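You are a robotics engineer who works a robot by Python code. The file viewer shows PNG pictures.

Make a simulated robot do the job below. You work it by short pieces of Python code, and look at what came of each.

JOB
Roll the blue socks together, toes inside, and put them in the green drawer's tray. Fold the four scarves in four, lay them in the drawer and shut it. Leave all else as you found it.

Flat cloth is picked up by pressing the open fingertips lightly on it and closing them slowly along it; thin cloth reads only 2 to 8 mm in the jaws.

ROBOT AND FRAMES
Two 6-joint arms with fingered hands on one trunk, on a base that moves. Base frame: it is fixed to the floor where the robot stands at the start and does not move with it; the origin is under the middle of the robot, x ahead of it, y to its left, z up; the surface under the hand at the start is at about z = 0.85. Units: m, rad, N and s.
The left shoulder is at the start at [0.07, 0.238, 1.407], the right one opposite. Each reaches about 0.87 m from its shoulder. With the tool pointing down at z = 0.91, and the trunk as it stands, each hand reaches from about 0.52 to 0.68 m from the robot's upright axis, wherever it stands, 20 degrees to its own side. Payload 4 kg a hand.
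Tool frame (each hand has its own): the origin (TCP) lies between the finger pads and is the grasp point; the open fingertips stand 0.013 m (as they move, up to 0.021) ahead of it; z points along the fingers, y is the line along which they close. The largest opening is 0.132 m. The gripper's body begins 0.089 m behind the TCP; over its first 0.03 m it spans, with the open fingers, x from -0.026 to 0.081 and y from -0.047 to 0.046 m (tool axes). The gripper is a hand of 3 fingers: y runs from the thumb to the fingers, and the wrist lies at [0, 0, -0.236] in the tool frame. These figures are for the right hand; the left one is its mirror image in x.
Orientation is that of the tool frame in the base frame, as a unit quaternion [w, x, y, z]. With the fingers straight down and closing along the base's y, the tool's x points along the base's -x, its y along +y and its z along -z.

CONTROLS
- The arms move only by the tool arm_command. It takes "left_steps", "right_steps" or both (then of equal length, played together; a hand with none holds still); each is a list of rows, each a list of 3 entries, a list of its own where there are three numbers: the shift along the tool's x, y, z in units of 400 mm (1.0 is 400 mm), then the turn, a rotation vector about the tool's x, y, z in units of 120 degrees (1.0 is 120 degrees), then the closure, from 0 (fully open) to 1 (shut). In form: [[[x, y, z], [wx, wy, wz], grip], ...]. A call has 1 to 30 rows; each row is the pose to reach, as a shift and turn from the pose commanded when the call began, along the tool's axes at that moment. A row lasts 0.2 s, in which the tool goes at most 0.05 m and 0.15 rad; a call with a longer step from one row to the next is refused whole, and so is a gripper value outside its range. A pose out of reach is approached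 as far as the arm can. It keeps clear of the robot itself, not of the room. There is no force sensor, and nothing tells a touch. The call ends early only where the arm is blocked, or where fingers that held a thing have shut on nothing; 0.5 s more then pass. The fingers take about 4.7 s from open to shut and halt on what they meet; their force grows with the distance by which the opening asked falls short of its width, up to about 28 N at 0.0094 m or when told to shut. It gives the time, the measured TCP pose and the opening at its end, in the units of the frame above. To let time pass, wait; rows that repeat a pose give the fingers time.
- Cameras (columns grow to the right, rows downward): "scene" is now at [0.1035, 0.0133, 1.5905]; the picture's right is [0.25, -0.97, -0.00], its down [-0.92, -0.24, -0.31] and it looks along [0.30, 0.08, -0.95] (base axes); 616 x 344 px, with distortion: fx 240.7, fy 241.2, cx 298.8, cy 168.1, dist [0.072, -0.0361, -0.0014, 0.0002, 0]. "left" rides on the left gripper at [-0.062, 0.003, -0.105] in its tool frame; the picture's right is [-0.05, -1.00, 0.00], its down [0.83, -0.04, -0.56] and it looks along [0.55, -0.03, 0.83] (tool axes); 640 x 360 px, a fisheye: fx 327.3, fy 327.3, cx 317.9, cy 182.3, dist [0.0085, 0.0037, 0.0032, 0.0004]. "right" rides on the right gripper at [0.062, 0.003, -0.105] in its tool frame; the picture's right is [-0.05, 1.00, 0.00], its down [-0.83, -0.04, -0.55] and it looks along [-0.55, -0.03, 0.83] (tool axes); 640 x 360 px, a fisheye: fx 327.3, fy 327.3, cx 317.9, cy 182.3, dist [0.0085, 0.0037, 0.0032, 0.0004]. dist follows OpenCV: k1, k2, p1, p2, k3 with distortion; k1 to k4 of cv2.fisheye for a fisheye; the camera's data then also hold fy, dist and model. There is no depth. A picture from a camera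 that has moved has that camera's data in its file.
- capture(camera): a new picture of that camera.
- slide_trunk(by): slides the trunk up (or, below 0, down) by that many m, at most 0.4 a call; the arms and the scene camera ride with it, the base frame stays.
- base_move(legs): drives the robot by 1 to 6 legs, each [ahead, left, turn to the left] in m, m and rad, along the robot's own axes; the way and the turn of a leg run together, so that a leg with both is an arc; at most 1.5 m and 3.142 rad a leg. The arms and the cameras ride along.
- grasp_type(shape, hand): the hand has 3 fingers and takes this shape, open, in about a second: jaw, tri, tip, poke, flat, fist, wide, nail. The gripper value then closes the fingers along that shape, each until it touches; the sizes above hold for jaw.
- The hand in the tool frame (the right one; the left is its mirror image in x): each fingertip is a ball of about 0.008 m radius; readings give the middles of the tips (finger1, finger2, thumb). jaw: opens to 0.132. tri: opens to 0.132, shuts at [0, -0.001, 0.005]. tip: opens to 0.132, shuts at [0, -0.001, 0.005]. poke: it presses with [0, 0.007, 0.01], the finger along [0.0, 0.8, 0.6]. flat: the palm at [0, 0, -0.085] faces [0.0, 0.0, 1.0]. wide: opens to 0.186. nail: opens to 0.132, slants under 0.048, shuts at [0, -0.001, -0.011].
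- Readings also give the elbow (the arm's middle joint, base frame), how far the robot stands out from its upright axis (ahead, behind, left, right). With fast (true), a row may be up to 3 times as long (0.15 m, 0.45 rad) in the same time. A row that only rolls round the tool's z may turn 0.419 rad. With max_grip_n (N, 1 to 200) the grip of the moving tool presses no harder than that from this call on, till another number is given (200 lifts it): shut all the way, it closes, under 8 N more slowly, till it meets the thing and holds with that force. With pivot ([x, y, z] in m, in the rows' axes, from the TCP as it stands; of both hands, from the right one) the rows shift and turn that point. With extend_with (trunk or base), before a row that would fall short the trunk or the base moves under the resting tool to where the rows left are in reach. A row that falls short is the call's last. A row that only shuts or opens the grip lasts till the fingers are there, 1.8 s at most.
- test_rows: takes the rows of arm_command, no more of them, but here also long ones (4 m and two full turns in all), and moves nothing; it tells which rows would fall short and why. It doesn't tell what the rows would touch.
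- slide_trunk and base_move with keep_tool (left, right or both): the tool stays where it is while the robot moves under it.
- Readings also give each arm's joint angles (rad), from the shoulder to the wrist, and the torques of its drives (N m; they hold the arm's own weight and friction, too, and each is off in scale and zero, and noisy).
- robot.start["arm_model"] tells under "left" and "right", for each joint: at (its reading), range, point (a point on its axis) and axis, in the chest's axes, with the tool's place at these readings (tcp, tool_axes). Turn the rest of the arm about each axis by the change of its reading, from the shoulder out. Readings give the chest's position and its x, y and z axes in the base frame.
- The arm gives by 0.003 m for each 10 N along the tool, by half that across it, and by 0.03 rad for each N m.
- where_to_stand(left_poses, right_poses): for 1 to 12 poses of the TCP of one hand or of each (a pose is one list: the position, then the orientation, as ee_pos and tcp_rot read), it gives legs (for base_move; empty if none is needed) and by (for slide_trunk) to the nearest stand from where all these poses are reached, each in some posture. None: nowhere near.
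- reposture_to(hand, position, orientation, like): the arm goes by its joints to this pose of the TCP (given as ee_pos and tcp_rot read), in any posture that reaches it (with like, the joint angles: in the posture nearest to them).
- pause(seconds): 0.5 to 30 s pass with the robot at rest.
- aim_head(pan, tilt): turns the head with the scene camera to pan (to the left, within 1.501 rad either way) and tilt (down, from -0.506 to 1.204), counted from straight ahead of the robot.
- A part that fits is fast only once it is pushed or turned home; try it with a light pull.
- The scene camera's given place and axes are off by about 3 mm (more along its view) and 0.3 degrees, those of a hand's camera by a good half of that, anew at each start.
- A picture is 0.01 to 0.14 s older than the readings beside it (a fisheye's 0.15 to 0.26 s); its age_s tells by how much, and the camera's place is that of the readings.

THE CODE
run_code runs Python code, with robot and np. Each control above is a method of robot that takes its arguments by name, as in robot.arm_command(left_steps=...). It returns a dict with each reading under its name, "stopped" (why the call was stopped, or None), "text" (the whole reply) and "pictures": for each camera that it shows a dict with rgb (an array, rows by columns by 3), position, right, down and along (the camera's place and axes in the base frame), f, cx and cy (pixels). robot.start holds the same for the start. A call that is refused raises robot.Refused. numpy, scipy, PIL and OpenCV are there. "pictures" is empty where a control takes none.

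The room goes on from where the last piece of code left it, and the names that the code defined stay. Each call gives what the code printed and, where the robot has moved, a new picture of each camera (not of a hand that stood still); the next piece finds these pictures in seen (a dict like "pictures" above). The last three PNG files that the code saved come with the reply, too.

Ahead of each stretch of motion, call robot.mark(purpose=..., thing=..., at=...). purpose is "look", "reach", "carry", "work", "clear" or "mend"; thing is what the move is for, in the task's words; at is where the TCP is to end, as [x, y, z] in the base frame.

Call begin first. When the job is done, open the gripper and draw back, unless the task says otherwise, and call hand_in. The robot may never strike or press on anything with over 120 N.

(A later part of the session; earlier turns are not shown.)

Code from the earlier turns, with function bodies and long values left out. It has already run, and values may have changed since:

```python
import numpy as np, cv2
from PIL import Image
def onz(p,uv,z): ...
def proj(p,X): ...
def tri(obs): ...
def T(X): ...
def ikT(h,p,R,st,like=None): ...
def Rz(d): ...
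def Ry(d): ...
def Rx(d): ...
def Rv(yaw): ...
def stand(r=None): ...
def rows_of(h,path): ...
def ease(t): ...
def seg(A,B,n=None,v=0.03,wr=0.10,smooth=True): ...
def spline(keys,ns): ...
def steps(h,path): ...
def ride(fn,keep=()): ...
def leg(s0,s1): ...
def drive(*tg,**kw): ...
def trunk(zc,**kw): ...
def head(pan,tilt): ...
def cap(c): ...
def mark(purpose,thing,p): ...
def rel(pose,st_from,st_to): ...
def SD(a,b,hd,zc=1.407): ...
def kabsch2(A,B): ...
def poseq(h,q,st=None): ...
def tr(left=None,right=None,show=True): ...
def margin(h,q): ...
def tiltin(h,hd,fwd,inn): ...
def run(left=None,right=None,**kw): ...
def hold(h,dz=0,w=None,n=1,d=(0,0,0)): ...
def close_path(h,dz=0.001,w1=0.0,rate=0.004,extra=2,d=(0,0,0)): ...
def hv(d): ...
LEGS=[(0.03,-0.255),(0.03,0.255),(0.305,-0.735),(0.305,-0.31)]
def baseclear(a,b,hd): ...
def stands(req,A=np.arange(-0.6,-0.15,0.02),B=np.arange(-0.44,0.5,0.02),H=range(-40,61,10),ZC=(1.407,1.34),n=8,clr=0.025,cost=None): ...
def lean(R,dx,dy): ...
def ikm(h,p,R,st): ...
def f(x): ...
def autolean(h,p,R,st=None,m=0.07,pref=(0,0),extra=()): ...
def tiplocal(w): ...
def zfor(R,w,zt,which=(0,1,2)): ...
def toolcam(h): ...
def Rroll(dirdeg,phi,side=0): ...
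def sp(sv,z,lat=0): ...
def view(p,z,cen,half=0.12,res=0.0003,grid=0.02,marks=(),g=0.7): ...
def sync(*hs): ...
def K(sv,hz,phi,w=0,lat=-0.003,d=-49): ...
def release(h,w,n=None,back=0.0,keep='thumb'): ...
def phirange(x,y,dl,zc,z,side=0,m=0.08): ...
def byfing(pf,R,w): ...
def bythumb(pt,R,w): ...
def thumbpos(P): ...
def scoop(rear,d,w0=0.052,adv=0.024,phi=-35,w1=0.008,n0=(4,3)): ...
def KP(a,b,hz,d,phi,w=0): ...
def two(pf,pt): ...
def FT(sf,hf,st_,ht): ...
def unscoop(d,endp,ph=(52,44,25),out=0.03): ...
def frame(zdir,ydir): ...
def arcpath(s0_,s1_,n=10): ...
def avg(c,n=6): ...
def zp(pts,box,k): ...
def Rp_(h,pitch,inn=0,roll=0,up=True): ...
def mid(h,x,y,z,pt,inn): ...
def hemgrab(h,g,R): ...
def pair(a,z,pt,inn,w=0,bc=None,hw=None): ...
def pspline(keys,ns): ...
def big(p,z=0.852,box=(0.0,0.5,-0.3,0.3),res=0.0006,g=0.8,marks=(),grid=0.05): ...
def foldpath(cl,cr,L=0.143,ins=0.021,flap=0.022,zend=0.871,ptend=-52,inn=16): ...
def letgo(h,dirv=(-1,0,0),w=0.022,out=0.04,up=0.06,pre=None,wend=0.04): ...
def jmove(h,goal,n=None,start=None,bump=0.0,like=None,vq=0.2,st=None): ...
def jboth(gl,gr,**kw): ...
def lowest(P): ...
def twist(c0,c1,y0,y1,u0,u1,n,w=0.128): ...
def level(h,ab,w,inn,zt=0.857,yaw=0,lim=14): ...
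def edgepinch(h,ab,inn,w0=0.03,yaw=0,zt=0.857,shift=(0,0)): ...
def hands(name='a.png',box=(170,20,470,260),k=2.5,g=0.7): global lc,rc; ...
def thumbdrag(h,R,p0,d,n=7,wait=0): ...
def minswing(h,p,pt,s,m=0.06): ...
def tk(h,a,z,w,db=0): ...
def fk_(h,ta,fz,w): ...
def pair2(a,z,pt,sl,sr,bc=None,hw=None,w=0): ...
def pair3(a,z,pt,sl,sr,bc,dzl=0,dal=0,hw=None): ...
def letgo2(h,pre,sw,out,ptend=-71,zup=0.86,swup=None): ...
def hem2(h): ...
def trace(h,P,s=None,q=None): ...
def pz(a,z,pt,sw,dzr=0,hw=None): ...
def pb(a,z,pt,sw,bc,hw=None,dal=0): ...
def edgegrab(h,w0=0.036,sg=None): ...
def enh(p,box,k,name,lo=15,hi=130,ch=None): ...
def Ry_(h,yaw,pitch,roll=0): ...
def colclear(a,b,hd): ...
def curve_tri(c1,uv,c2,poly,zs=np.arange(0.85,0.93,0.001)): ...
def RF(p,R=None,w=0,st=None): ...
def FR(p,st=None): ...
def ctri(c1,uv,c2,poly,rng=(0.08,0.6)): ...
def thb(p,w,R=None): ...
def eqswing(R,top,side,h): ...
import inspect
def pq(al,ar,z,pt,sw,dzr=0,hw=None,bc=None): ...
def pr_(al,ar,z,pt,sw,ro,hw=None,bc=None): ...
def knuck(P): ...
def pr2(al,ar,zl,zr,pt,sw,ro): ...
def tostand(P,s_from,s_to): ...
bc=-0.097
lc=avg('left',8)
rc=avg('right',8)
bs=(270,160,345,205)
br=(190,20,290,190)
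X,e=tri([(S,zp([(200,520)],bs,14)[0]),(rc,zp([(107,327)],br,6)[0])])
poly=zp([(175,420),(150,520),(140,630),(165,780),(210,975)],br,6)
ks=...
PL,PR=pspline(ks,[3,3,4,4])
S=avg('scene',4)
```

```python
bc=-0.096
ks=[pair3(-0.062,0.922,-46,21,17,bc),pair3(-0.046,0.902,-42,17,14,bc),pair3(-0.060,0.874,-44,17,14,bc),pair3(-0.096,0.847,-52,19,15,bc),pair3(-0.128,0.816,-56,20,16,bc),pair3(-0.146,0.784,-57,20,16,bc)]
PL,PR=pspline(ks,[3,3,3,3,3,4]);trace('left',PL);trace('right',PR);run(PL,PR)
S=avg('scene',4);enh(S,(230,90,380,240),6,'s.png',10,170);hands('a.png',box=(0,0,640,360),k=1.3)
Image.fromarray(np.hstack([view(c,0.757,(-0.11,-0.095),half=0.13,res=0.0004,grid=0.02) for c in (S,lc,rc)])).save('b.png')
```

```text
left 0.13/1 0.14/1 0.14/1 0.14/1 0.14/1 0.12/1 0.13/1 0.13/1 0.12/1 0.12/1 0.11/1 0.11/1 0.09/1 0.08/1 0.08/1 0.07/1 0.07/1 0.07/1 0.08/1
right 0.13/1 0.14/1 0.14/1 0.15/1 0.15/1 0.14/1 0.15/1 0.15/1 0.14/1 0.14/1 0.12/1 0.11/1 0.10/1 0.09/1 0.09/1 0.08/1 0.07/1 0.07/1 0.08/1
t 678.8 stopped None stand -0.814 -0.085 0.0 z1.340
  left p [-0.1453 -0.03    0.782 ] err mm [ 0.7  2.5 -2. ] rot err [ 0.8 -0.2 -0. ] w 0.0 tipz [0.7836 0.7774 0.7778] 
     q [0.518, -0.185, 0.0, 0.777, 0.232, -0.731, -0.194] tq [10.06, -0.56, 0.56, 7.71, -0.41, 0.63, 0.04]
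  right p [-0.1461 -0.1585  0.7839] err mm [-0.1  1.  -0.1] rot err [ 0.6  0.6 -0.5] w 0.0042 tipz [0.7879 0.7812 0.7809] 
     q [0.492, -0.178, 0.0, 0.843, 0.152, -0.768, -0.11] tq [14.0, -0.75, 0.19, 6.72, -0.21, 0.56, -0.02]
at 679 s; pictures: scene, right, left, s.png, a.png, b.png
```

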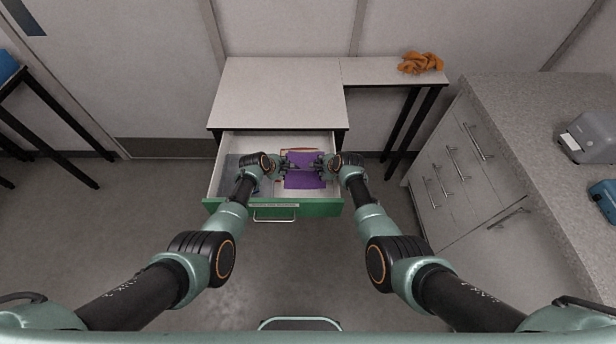

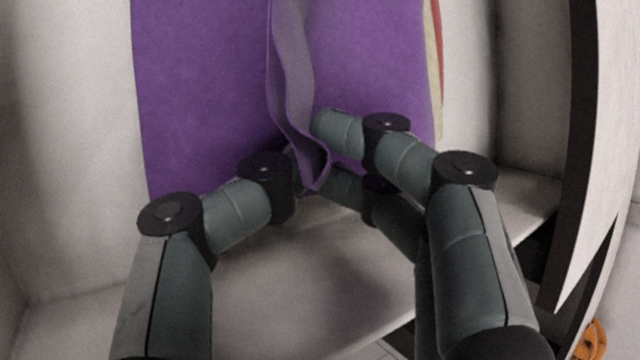

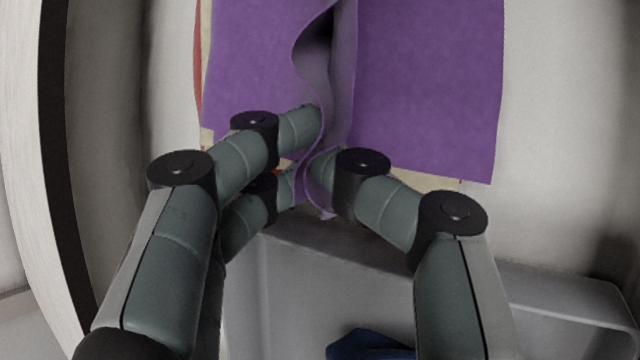

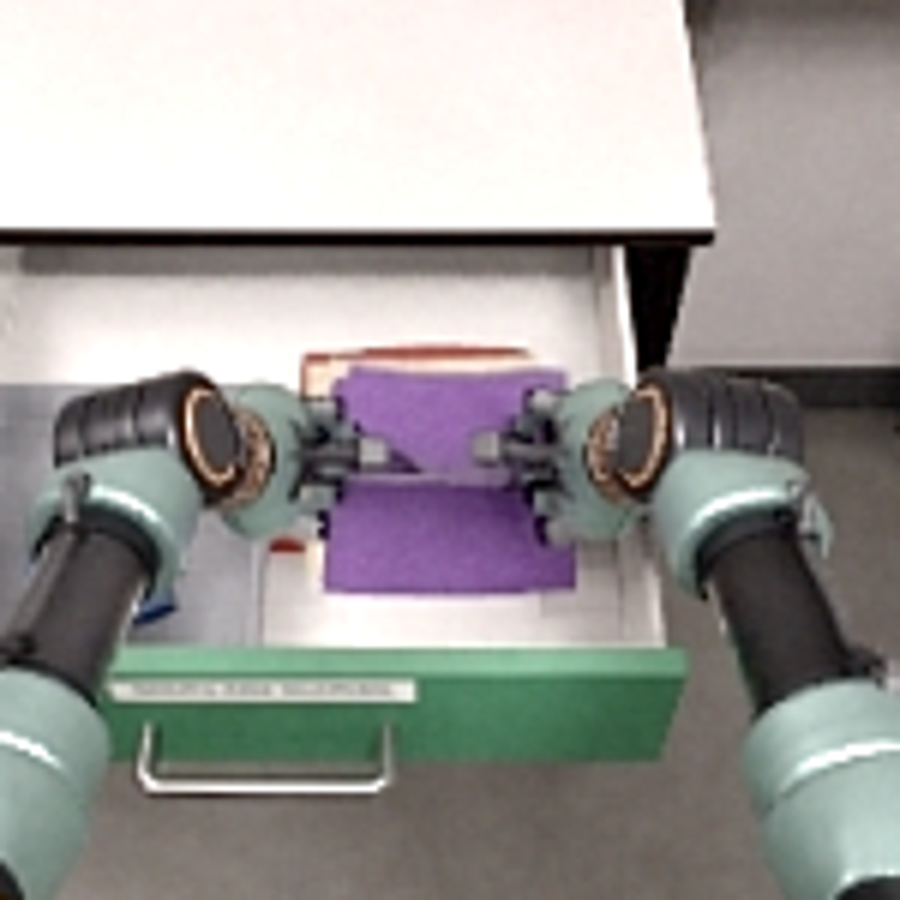

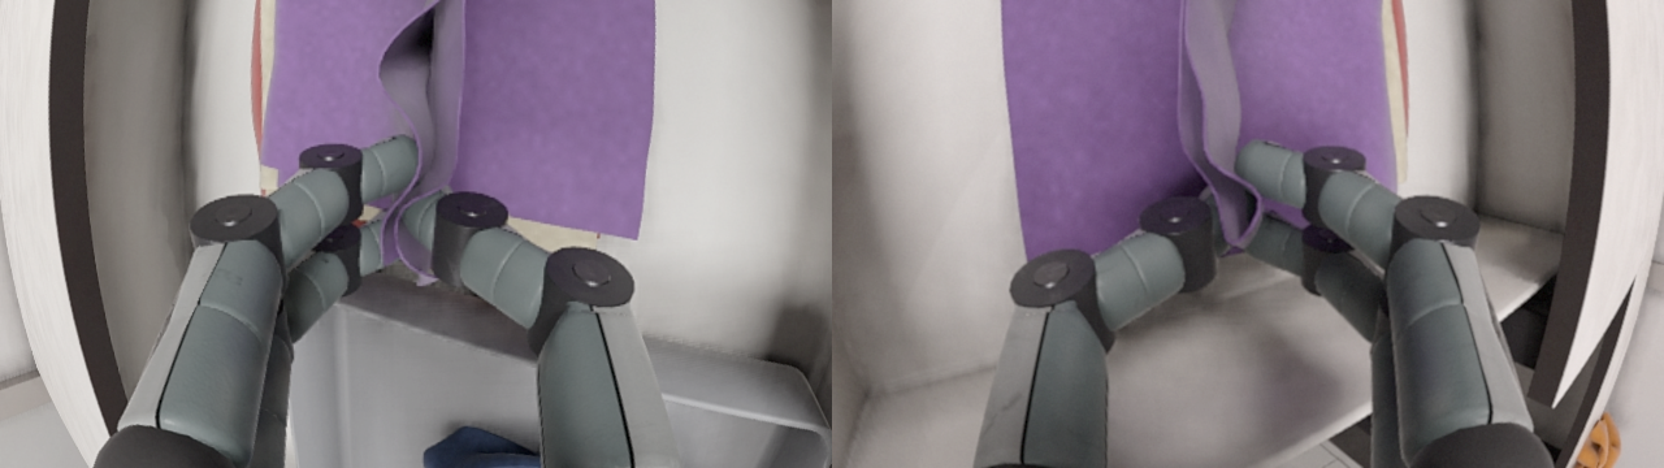

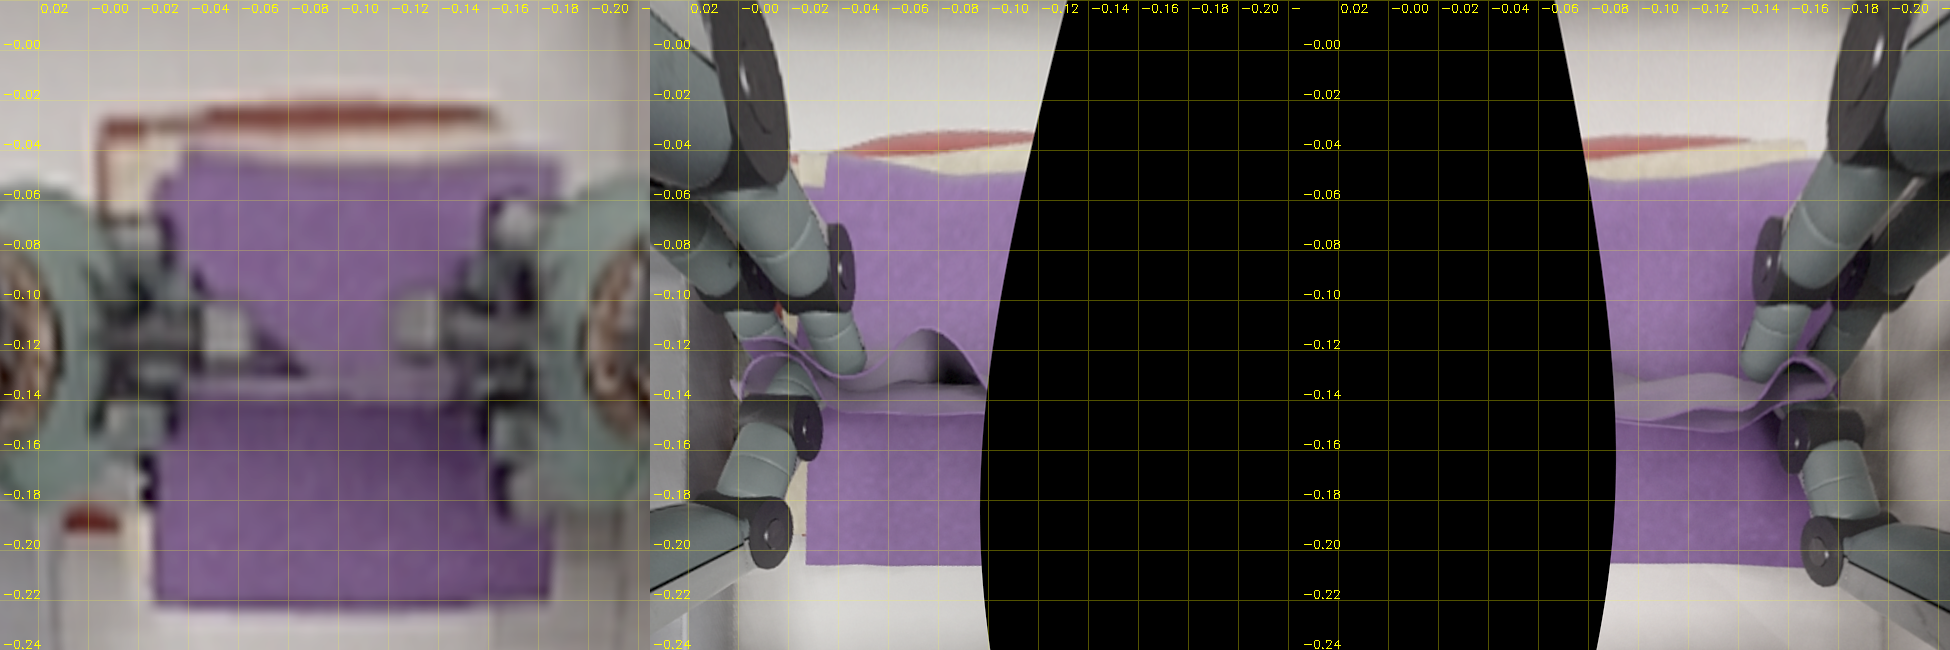

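```python
pre=pair3(-0.169,0.772,-60,20,16,bc)
PL=letgo2('left',pre[0],22,0.030,ptend=-69);PR=letgo2('right',pre[1],16,0.030,ptend=-69)
def handpts(P):
    p,R,w=P;e=w/2
    K=[[x,-0.047-0.6*e,-0.05] for x in(-0.012,0.012)]+[[x,-0.030-0.9*e,-0.018] for x in(-0.012,0.012)]+[[x,y,z] for x in(-0.028,0.028) for y in(-0.047,0.047) for z in(-0.089,-0.138)]+[[x,0.047+0.6*e,-0.05] for x in(-0.026,0.026)]
    return p+np.array(K)@R.T
for P in (PL,PR):
    X=np.vstack([handpts(p) for p in P]);m=X[:,2]<0.85;print(X[m].min(0),X[m].max(0))
PL+=seg(PL[-1],(PL[-1][0]+[0.005,0.01,0.10],Rp_('left',-64,28),0.035),n=4);PR+=seg(PR[-1],(PR[-1][0]+[0.005,0,0.10],Rp_('right',-64,22),0.035),n=4)
trace('left',PL);trace('right',PR);print(lowest(PL),lowest(PR))
```

```text
[-0.2656 -0.0398  0.7674] [-0.1333  0.0269  0.8492]
[-0.2657 -0.2109  0.7684] [-0.1347 -0.1483  0.8484]
left 0.07/1 0.05/1 0.04/1 0.04/1 0.05/1 0.05/1 0.07/1 0.08/1 0.09/1 0.10/1 0.09/1 0.08/1 0.08/1 0.08/1 0.07/1 0.04/1 0.02/1 0.02/1 0.03/1 0.04/1 0.06/1
right 0.07/1 0.05/1 0.04/1 0.05/1 0.05/1 0.05/1 0.06/1 0.07/1 0.08/1 0.08/1 0.07/1 0.06/1 0.05/1 0.05/1 0.04/1 0.02/1 -0.00/1 -0.01/1 -0.02/1 -0.01/1 -0.00/1
0.756 0.756
at 679 s; pictures: none, as the robot has not moved
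```

```python
PL=letgo2('left',pre[0],23,0.030,ptend=-68);PR=letgo2('right',pre[1],17,0.030,ptend=-67)
PR=PR[:-3]+[(p,Rp_('right',-67,17+2*(i+1)),w) for i,(p,R,w) in enumerate(PR[-3:])]
PL+=seg(PL[-1],(PL[-1][0]+[0.01,0.015,0.11],Rp_('left',-60,32),0.035),n=4);PR+=seg(PR[-1],(PR[-1][0]+[0.01,-0.015,0.11],Rp_('right',-60,30),0.035),n=4)
for P in (PL,PR):
    X=np.vstack([handpts(p) for p in P]);m=X[:,2]<0.84;print(X[m].min(0),X[m].max(0))
trace('left',PL);trace('right',PR)
run(PL[:3],PR[:3]);mark('clear','purple scarf',PR[-1][0]);run(PL[3:],PR[3:])
S=avg('scene',4);hands('a.png',box=(0,0,640,360),k=1.3)
Image.fromarray(np.hstack([view(c,0.757,(-0.12,-0.095),half=0.13,res=0.0004,grid=0.02) for c in (S,lc,rc)])).save('b.png')
```

```text
[-0.2605 -0.0376  0.7674] [-0.1333  0.0282  0.8399]
[-0.2625 -0.215   0.7684] [-0.14   -0.1529  0.8396]
left 0.07/1 0.05/1 0.04/1 0.04/1 0.05/1 0.05/1 0.07/1 0.08/1 0.10/1 0.10/1 0.09/1 0.09/1 0.08/1 0.09/1 0.07/1 0.05/1 0.02/1 0.04/1 0.06/1 0.11/1 0.15/1
right 0.07/1 0.05/1 0.04/1 0.05/1 0.05/1 0.05/1 0.06/1 0.07/1 0.08/1 0.07/1 0.07/1 0.06/1 0.05/1 0.05/1 0.07/1 0.08/1 0.10/1 0.11/1 0.14/1 0.18/1 0.22/1
t 679.9 stopped None stand -0.815 -0.085 0.0 z1.340
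  left p [-0.1691 -0.0297  0.7695] err mm [-0.1  2.8 -2.5] rot err [ 0.7 -0.3  0. ] w 0.0 tipz [0.7709 0.7644 0.7653] 
     q [0.463, -0.19, 0.0, 0.843, 0.209, -0.791, -0.168] tq [9.86, -0.45, 0.48, 7.07, -0.53, 0.49, 0.03]
  right p [-0.1691 -0.1584  0.7724] err mm [-0.1  1.1  0.4] rot err [ 0.3  0.6 -0.4] w 0.0042 tipz [0.7761 0.7693 0.7696] 
     q [0.445, -0.183, 0.0, 0.897, 0.134, -0.831, -0.094] tq [12.83, -1.15, 0.21, 7.07, -0.36, 0.45, 0.03]
t 685.0 stopped None stand -0.815 -0.085 0.0 z1.340
  left p [-0.1817 -0.0153  0.924 ] err mm [-0.9  2.  -1.4] rot err [ 1.  -0.   0.3] w 0.0337 tipz [0.9375 0.9272 0.908 ] 
     q [0.382, -0.117, 0.0, 1.424, 0.44, -1.318, -0.141] tq [9.28, -1.74, 0.58, 7.72, 0.55, 0.47, -0.01]
  right p [-0.181  -0.1755  0.9251] err mm [ 0.  -0.9 -0.7] rot err [ 0.2  0.7 -0.8] w 0.0343 tipz [0.9386 0.9279 0.9087] 
     q [0.382, -0.075, 0.0, 1.442, 0.461, -1.333, -0.112] tq [12.6, -1.56, 0.07, 7.03, 0.52, 0.52, -0.04]
at 685 s; pictures: scene, right, left, a.png, b.png
```

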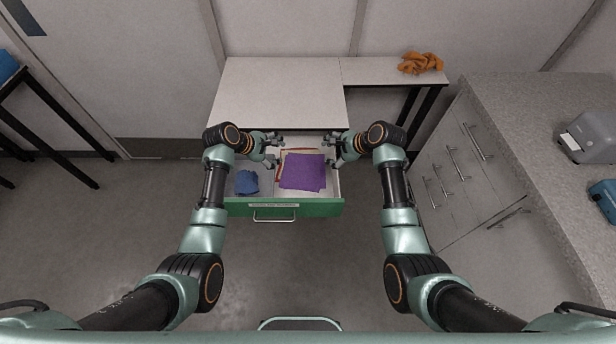

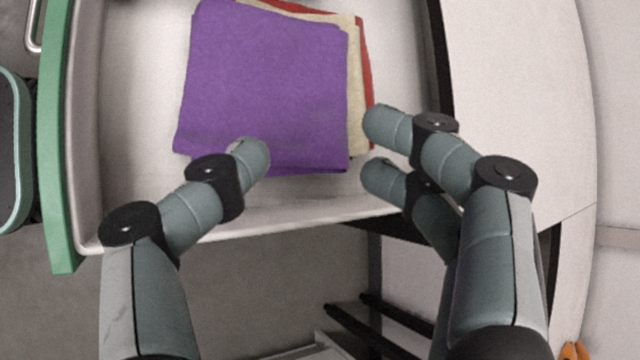

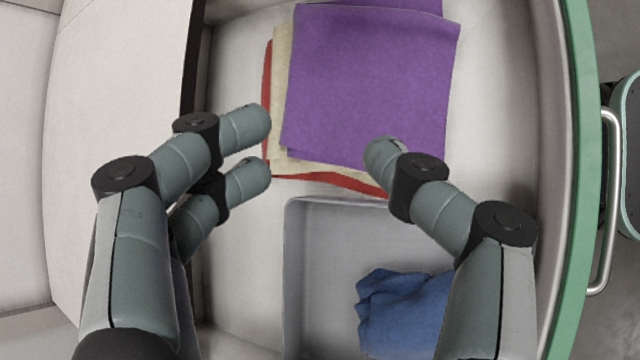

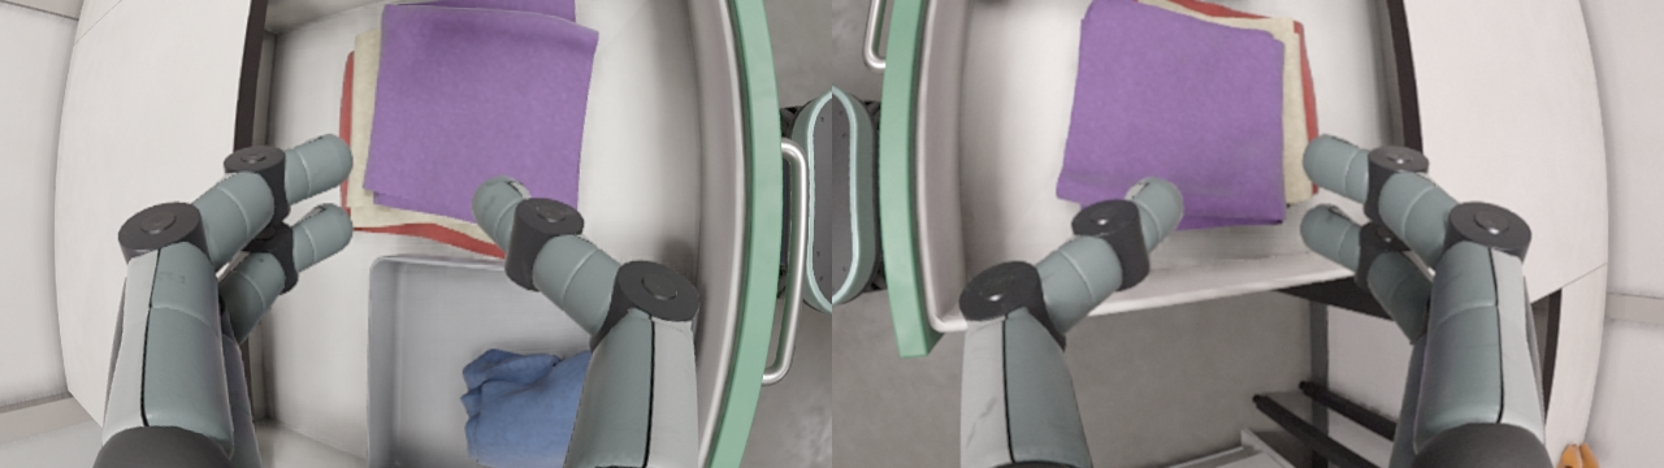

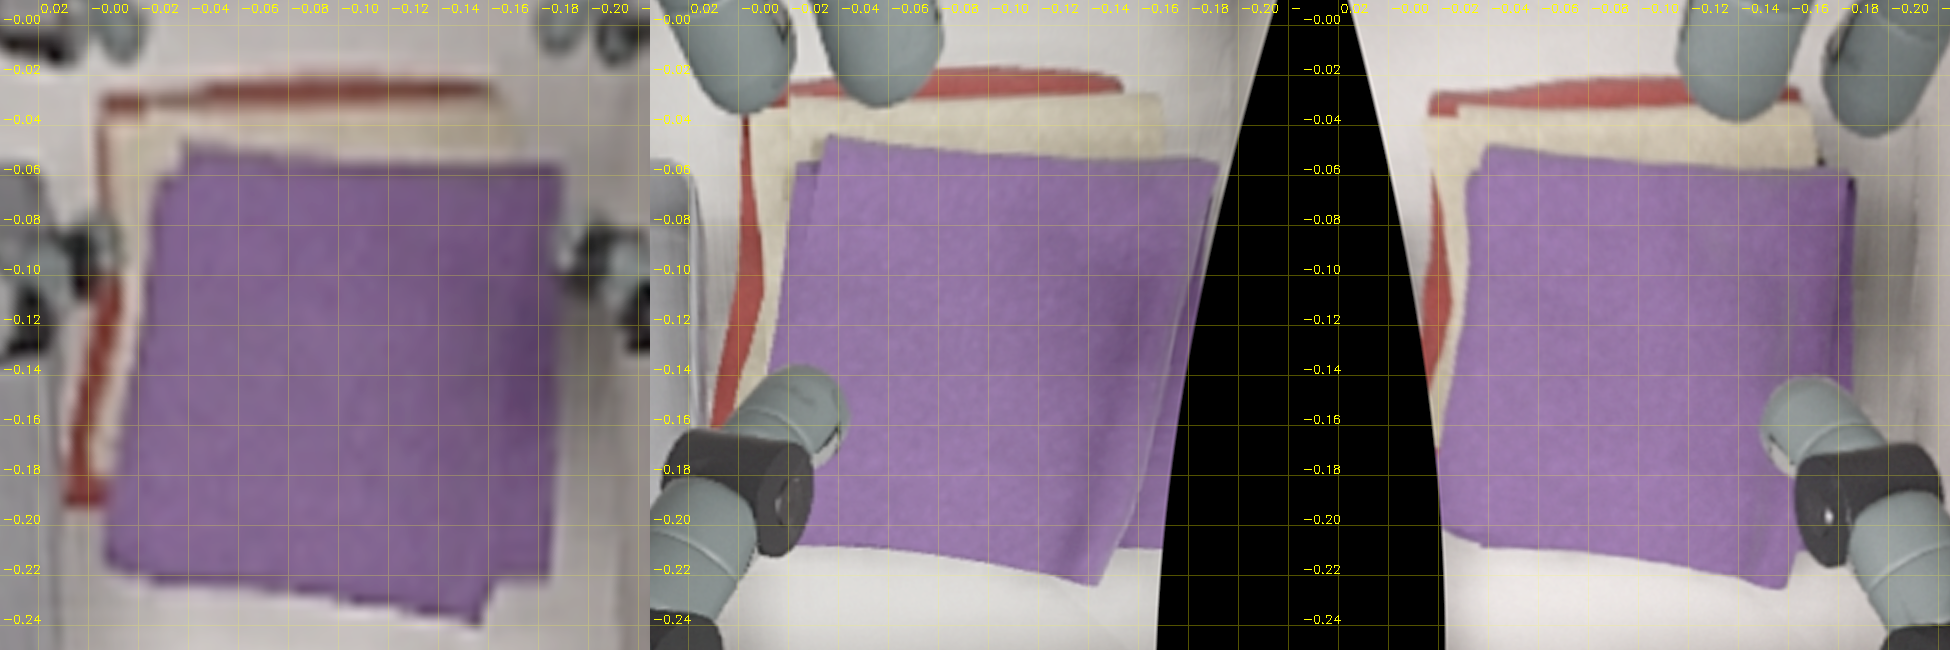

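```python
tg=(-0.30,-0.42,0)
for u in np.linspace(0,1,8):
    a_=-0.815+u*(tg[0]+0.815);b_=-0.085+u*(tg[1]+0.085);print(round(a_,2),round(b_,2),round(colclear(a_,b_,0),3),round(baseclear(a_,b_,0),3))
print(LEGS)
Image.fromarray(big(S,z=0.865,box=(0.22,0.55,-0.85,-0.45),res=0.0005)).save('s.png')
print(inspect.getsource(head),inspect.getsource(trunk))
```

```text
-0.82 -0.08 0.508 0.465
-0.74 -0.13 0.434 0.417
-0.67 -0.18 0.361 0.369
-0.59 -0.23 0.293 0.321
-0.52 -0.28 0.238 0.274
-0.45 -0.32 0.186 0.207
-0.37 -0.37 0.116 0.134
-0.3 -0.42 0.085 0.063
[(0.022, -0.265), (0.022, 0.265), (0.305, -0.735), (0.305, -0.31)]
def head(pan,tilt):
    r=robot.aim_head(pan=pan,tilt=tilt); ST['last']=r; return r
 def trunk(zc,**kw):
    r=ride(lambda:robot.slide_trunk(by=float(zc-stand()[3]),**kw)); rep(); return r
at 685 s; pictures: s.png
```

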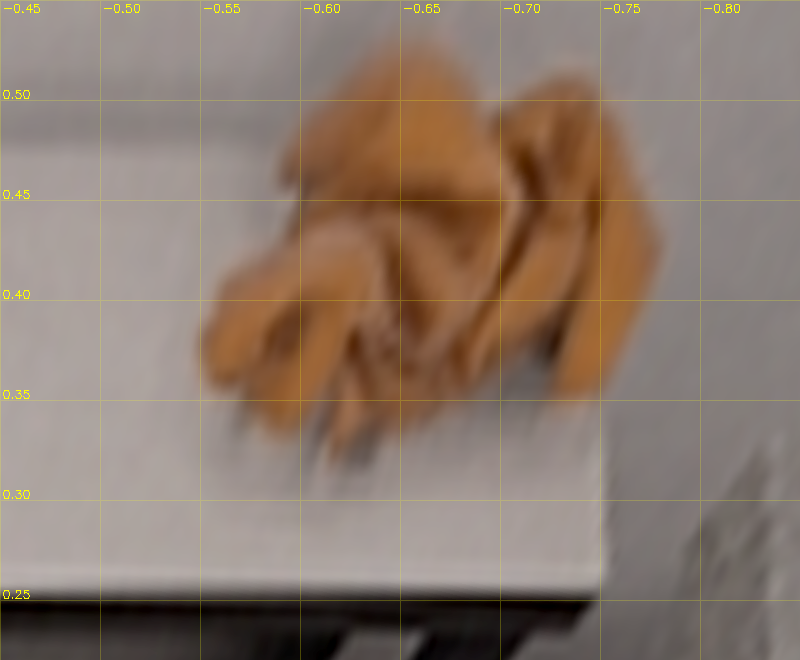

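```python
mark('reach','orange scarf',(0.33,-0.62,0.87))
trunk(1.41);drive((-0.30,-0.42,0))
S=avg('scene',12);rc=avg('right',8);lc=avg('left',8)
uv=proj(S,[(0.41,-0.66,0.86)])[0];print(uv);bs=(int(uv[0])-40,int(uv[1])-30,int(uv[0])+40,int(uv[1])+30)
enh(S,bs,14,'s.png',10,150);Image.fromarray(rc['rgb']).resize((1280,720),Image.BICUBIC).save('r.png')
```

```text
t 686.4 stopped None stand -0.815 -0.085 0.0 z1.410
  left p [-0.1819 -0.0153  0.9926] err mm [-0.9  2.  -1.4] rot err [ 1.  -0.   0.2] w 0.0337 tipz [1.006  0.9957 0.9766] 
     q [0.382, -0.117, 0.0, 1.422, 0.442, -1.316, -0.141] tq [9.85, -1.81, 0.48, 7.97, 0.52, 0.37, 0.03]
  right p [-0.1812 -0.176   0.9943] err mm [ 0.  -0.9 -0.7] rot err [ 0.2  0.7 -0.8] w 0.0343 tipz [1.0078 0.9971 0.9779] 
     q [0.38, -0.073, 0.0, 1.442, 0.461, -1.333, -0.113] tq [13.34, -1.48, 0.13, 6.92, 0.46, 0.33, 0.03]
t 690.5 stopped None stand -0.301 -0.419 -0.1 z1.410
  left p [ 0.3324 -0.3507  0.9934] err mm [-0.9  2.  -1.4] rot err [ 1.  -0.   0.3] w 0.0337 tipz [1.007  0.9966 0.9774] 
     q [0.38, -0.117, 0.0, 1.424, 0.443, -1.314, -0.143] tq [8.9, -2.22, 0.51, 8.05, 0.55, 0.42, 0.01]
  right p [ 0.3328 -0.5107  0.9953] err mm [ 0.  -0.9 -0.7] rot err [ 0.2  0.7 -0.8] w 0.0343 tipz [1.0088 0.9981 0.9789] 
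     q [0.38, -0.075, 0.0, 1.443, 0.461, -1.335, -0.112] tq [12.2, -1.49, 0.23, 7.02, 0.49, 0.36, 0.0]
[359.9407 157.7778]
at 691 s; pictures: scene, right, left, s.png, r.png
```

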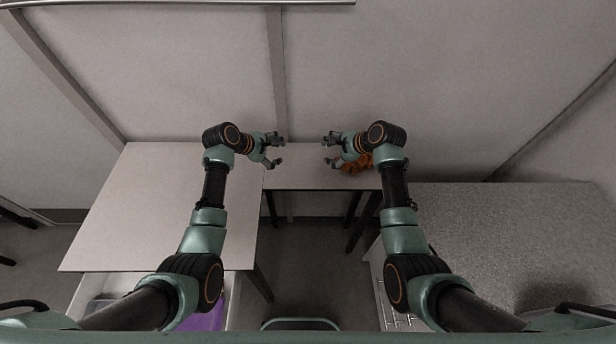

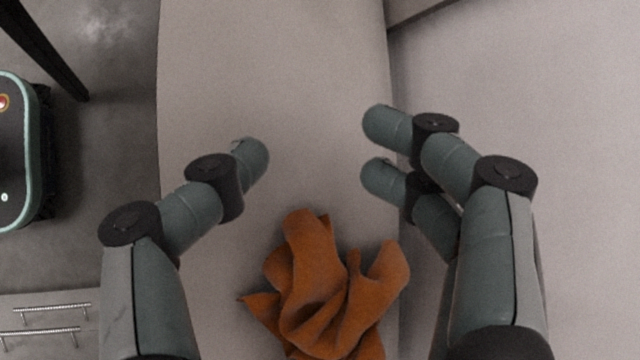

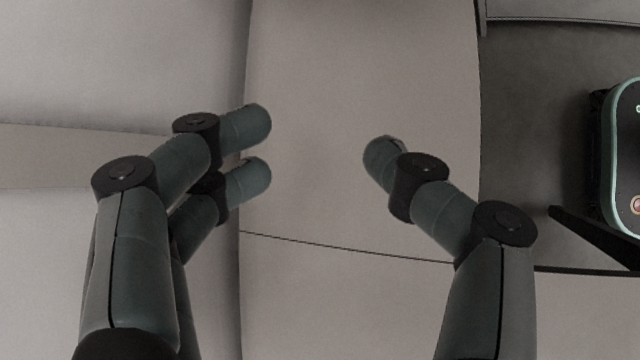

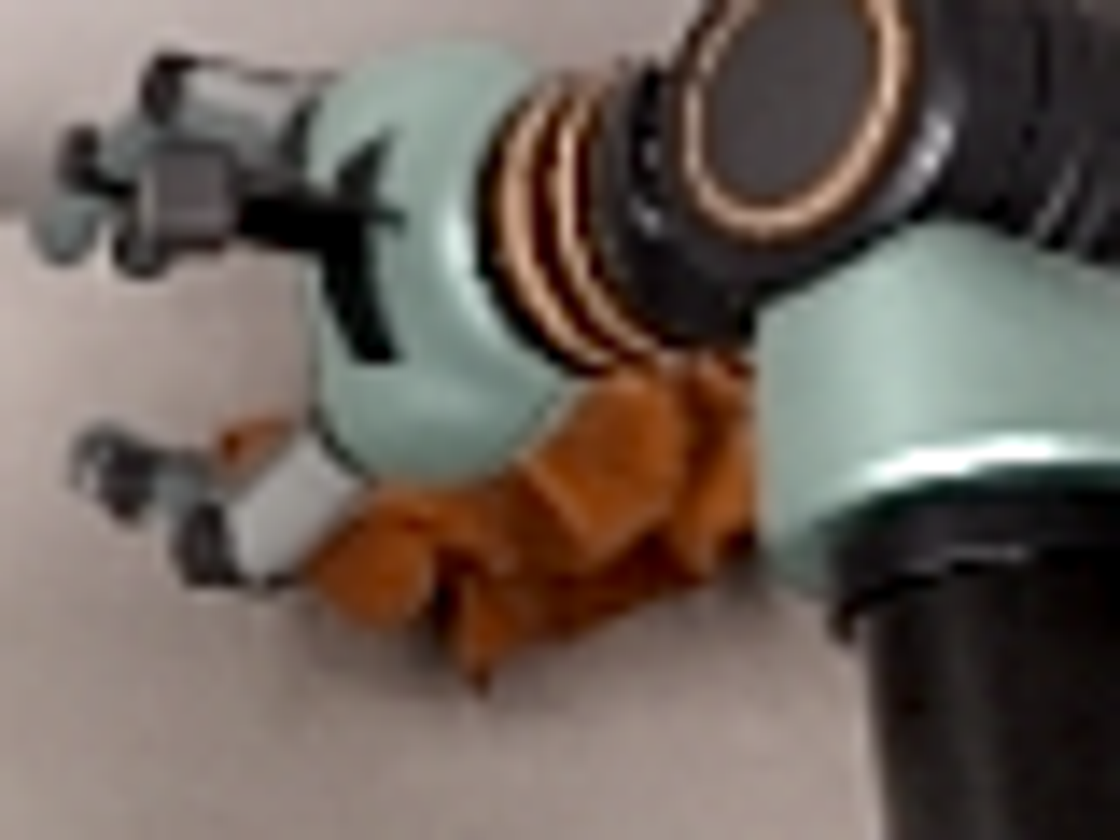

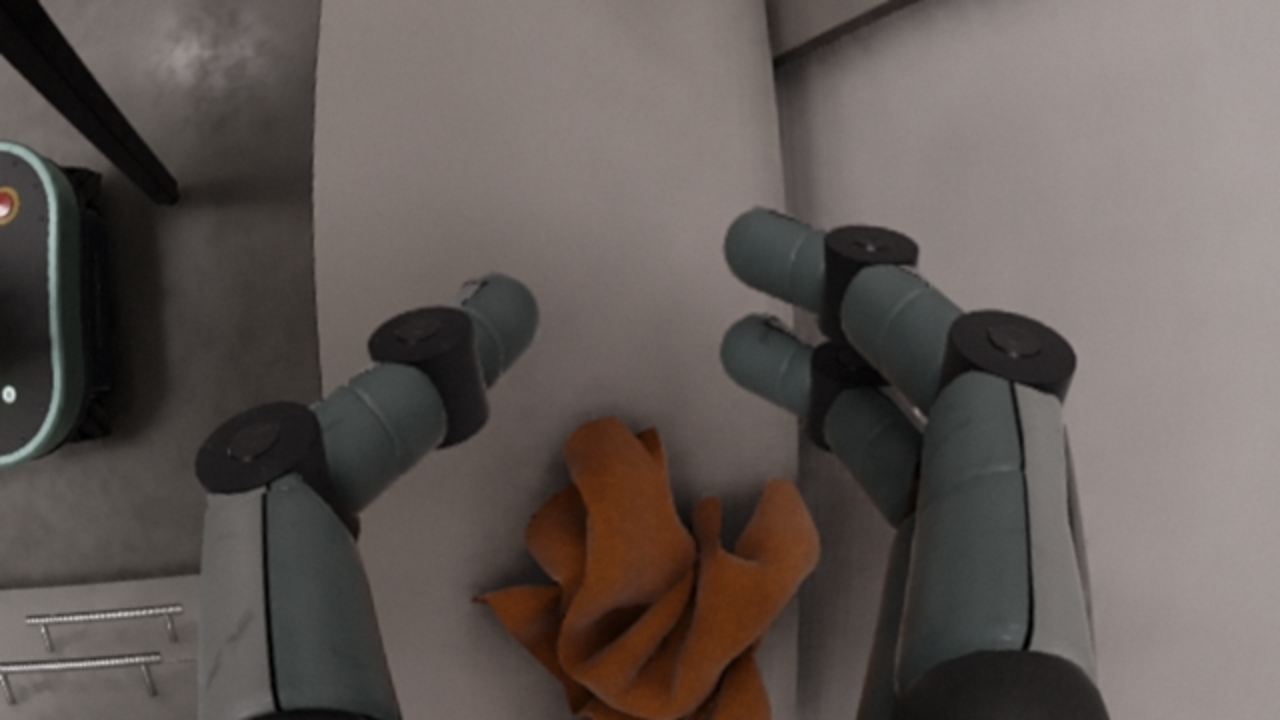

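```python
X,e=tri([(S,zp([(482,690)],bs,14)[0]),(rc,zp([(473,600)],(0,0),2)[0])]);print(X,e)
rc=avg('right',14);br=(225,240,345,360);enh(rc,br,8,'r.png',5,130)
print(rc['position']);rc1=rc;S1=S
```

```text
[ 0.3253 -0.6197  0.8569] [array([-0.7,  0.4]), array([1.8, 3.1])]
[ 0.2761 -0.5097  1.1033]
at 691 s; pictures: r.png
```

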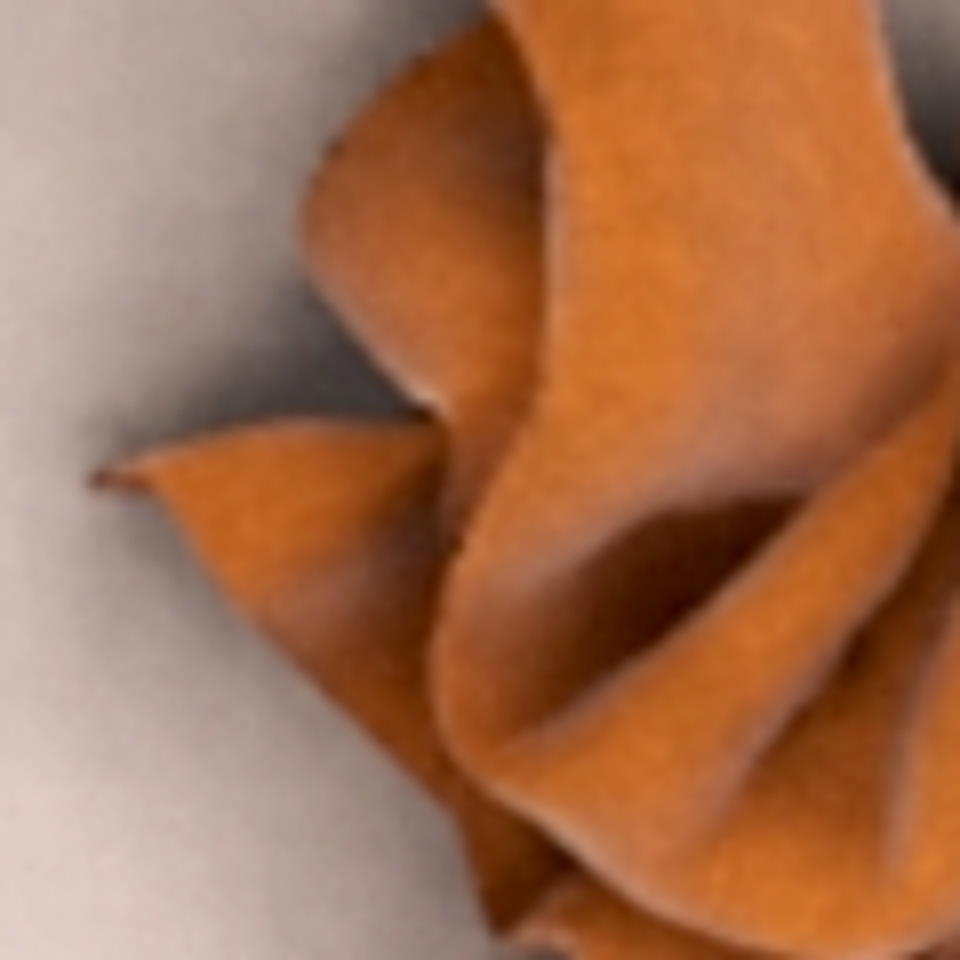

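```python
st=stand();G=(np.array([0.262,-0.632,0.915]),Rp_('right',-36,6),0.04);print(ikT('right',G[0],G[1],st))
P=jmove('right',G,like=ikT('right',G[0],G[1],st)[0],bump=0.025);trace('right',P);print(np.round([p[0] for p in P],3),lowest(P))
run(None,P)
rc=avg('right',12);S=avg('scene',10);uv=proj(rc,X)[0];print(uv)
enh(rc,(250,0,600,300),3.5,'r.png',5,140);enh(S,bs,14,'s.png',10,150)
```

```text
(array([-0.132 , -0.0013,  0.    ,  1.6847,  0.1813, -0.6202, -0.1497]), np.float64(0.33345832219959637), 1)
right 0.20/1 0.23/1 0.25/1 0.29/1 0.32/1 0.33/1
[[ 0.33  -0.525  0.988]
 [ 0.322 -0.548  0.976]
 [ 0.309 -0.575  0.961]
 [ 0.293 -0.6    0.943]
 [ 0.275 -0.62   0.926]
 [ 0.262 -0.632  0.915]] 0.882
t 692.3 stopped None stand -0.301 -0.419 -0.1 z1.410
  right p [ 0.2594 -0.6315  0.9148] err mm [-2.6  0.5 -0.2] rot err [ 0.3  0.8 -0.7] w 0.0385 tipz [0.9342 0.9337 0.8892] 
     q [-0.14, -0.009, 0.0, 1.703, 0.159, -0.639, -0.124] tq [6.33, -0.86, 0.24, 6.77, 0.08, 0.65, 0.04]
[305.8426  86.1437]
at 692 s; pictures: scene, right, r.png, s.png
```

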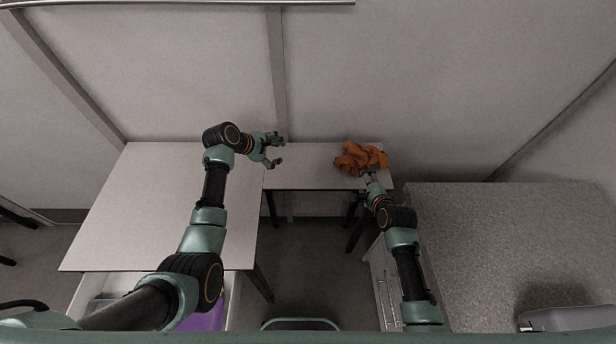

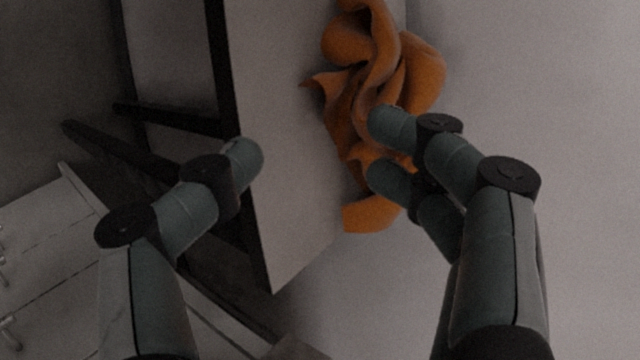

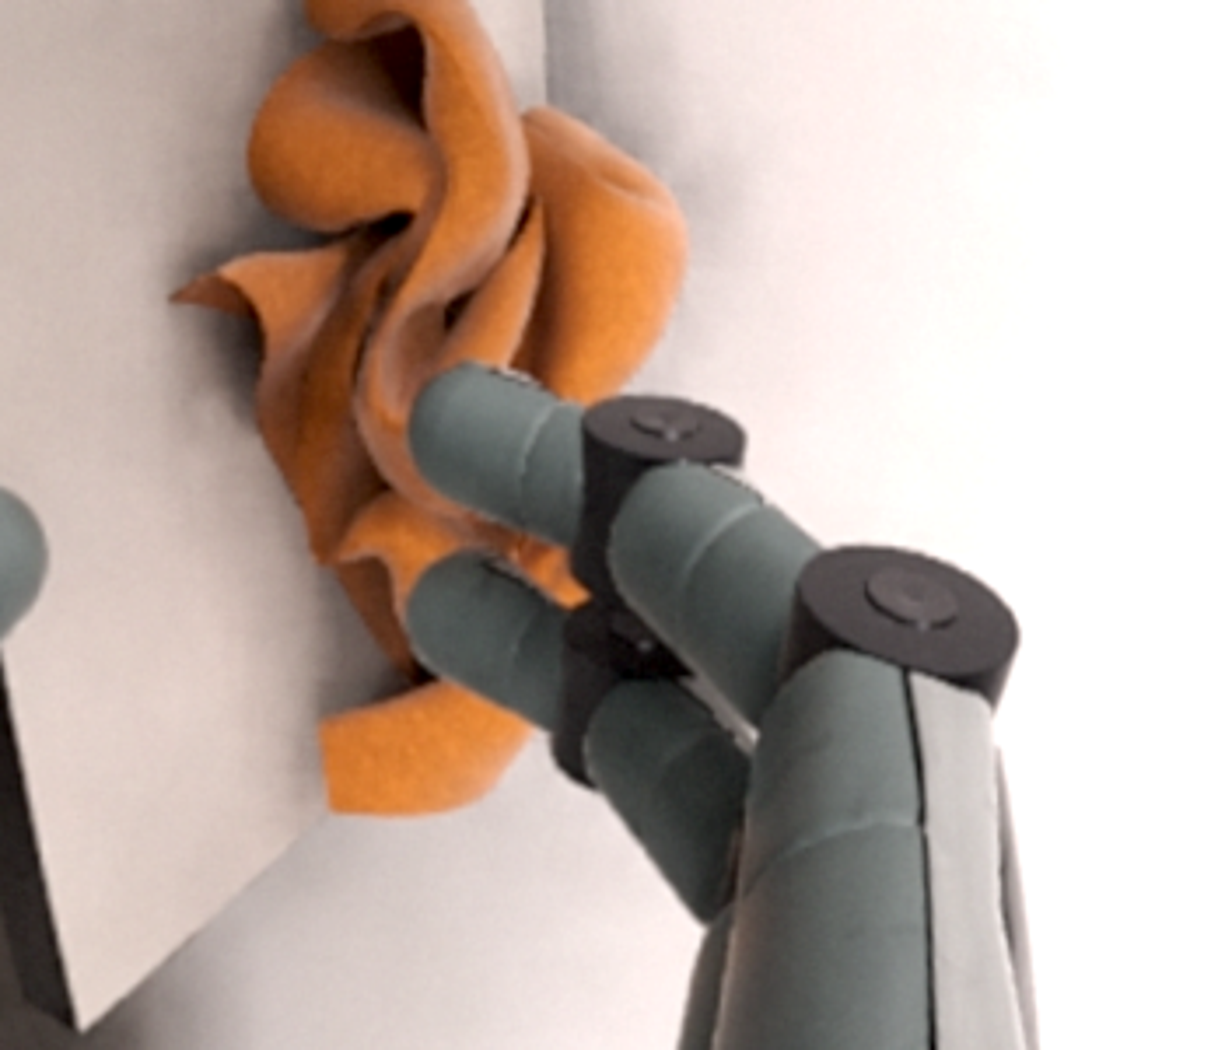

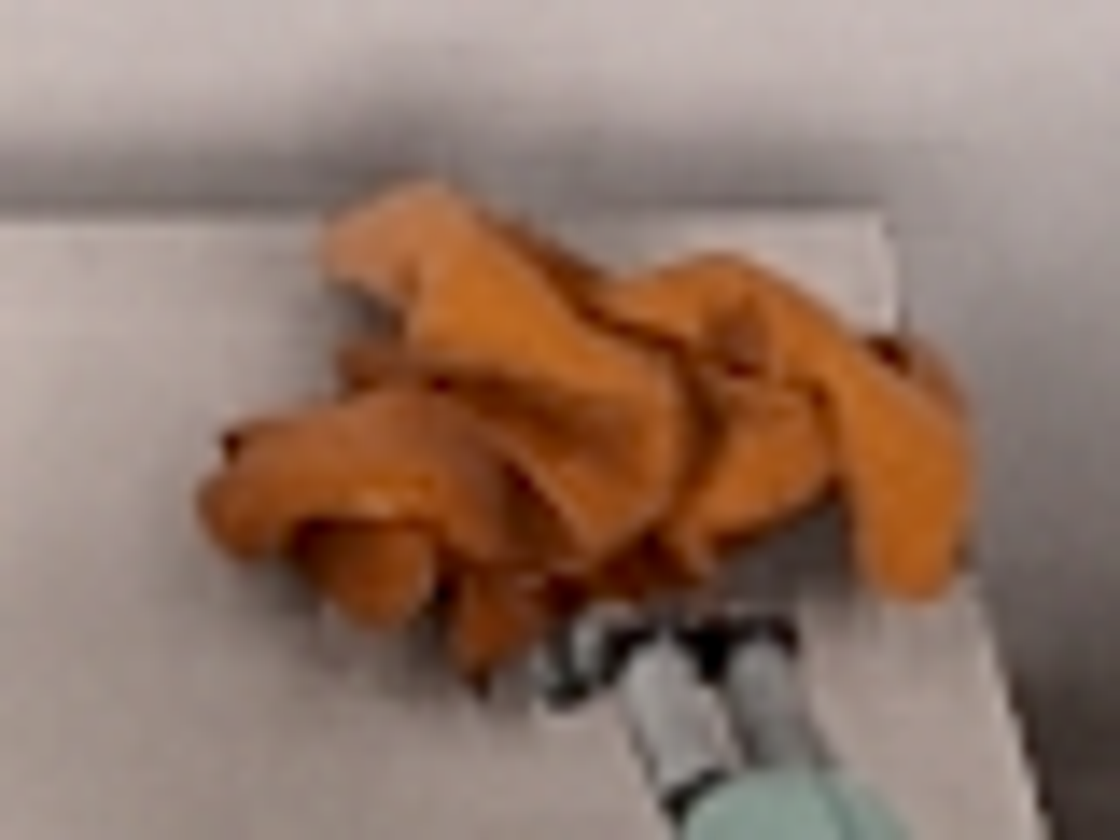

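```python
rc2=avg('right',16);b2=(290,55,380,165);enh(rc2,b2,10,'r.png',5,110)
e1=zp([(90,483),(150,487),(190,550),(240,610),(340,705),(450,810),(490,920)],br,8)
print(tri([(rc1,zp([(90,483)],br,8)[0]),(rc2,zp([(170,300)],(250,0),3.5)[0])]))
for uv in [(215,274),(238,288),(255,312),(263,350),(257,400),(290,490),(325,560)]:
    X_,e=ctri(rc2,zp([uv],(250,0),3.5)[0],rc1,e1,(0.1,0.35));print(uv,np.round(X_,4),e)
print('edge1 on table',np.round(onz(rc2,zp([(170,300),(215,308),(255,318)],(250,0),3.5),0.851),4))
sil=zp([(90,483),(190,440),(300,420),(445,425)],br,8)
for uv in [(240,257),(290,252),(340,245)]:
    X_,e=ctri(rc2,zp([uv],(250,0),3.5)[0],rc1,sil,(0.1,0.35));print('sil',uv,np.round(X_,4),e)
print(rc2['position'])
```

```text
(array([ 0.3249, -0.6194,  0.8511]), [array([0. , 0.1]), array([-0.1, -0.1])])
(215, 274) [ 0.3225 -0.6137  0.8637] 0.1
(238, 288) [ 0.3295 -0.6175  0.863 ] 0.2
(255, 312) [ 0.3312 -0.622   0.865 ] 0.1
(263, 350) [ 0.3353 -0.63    0.8632] 0.1
(257, 400) [ 0.3427 -0.6425  0.8554] 0.1
(290, 490) [ 0.3589 -0.6674  0.8505] 0.1
(325, 560) [ 0.3614 -0.6833  0.8571] 1.6
edge1 on table [[ 0.3251 -0.6195  0.851 ]
 [ 0.3375 -0.6236  0.851 ]
 [ 0.3496 -0.628   0.851 ]]
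sil (240, 257) [ 0.3322 -0.6125  0.8618] 0.0
sil (290, 252) [ 0.3507 -0.6147  0.8593] 0.0
sil (340, 245) [ 0.3574 -0.6139  0.8663] 0.0
[ 0.1735 -0.5808  0.9843]
at 692 s; pictures: r.png
```

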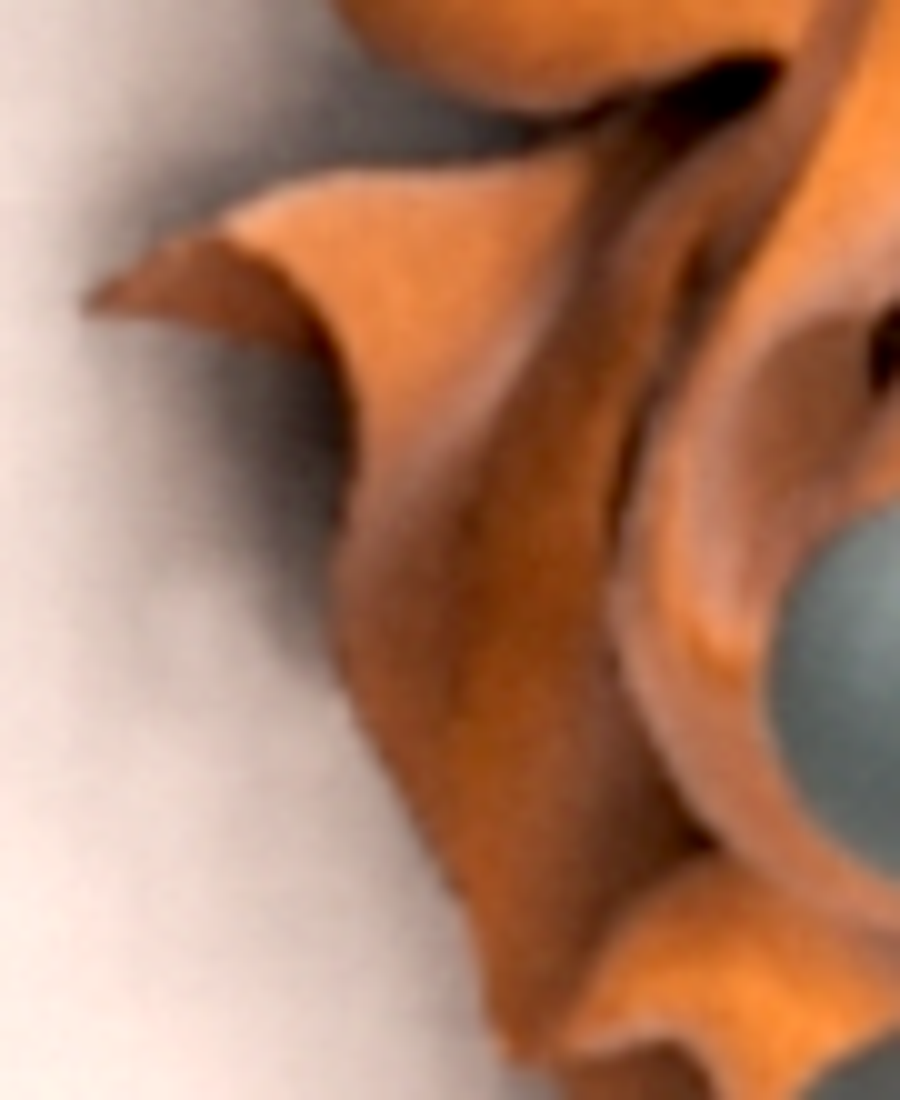

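```python
mk=[(0.334,-0.602),(0.323,-0.646),(0.346,-0.650)]
Image.fromarray(np.hstack([view(c,0.860,(0.345,-0.625),half=0.06,res=0.0002,grid=0.01,marks=mk) for c in (rc1,rc2,S)])).save('a.png')
for th in (75,80,85):
  for lean in (0,8):
    R=Rz(-10)@Rx(lean)@Ry(th-90)@Rv(-90);print(th,lean,np.round(R[:,2],2),np.round(R[:,1],2),[np.round(x,2) for x in ikT('right',[0.334,-0.625,0.863],R,stand())])
```

```text
75 0 [ 0.25 -0.04 -0.97] [-0.17 -0.98  0.  ] [array([ 0.56, -0.08,  0.  ,  0.9 , -0.13, -1.21,  1.81]), np.float64(0.31), np.int64(1)]
75 8 [ 0.28  0.09 -0.96] [-0.17 -0.98 -0.14] [array([ 0.53, -0.02,  0.  ,  0.94,  0.07, -1.19,  1.75]), np.float64(0.41), np.int64(1)]
80 0 [ 0.17 -0.03 -0.98] [-0.17 -0.98  0.  ] [array([ 0.66, -0.07,  0.  ,  0.75, -0.1 , -1.24,  1.81]), np.float64(0.38), np.int64(1)]
80 8 [ 0.19  0.1  -0.98] [-0.17 -0.98 -0.14] [array([ 0.62, -0.01,  0.  ,  0.81,  0.1 , -1.24,  1.74]), np.float64(0.47), np.int64(1)]
85 0 [ 0.09 -0.02 -1.  ] [-0.17 -0.98  0.  ] [array([ 0.78, -0.06,  0.  ,  0.54, -0.06, -1.24,  1.8 ]), np.float64(0.24), np.int64(3)]
85 8 [ 0.11  0.12 -0.99] [-0.17 -0.98 -0.14] [array([ 0.74, -0.01,  0.  ,  0.61,  0.12, -1.25,  1.72]), np.float64(0.31), np.int64(3)]
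at 692 s; pictures: a.png
```

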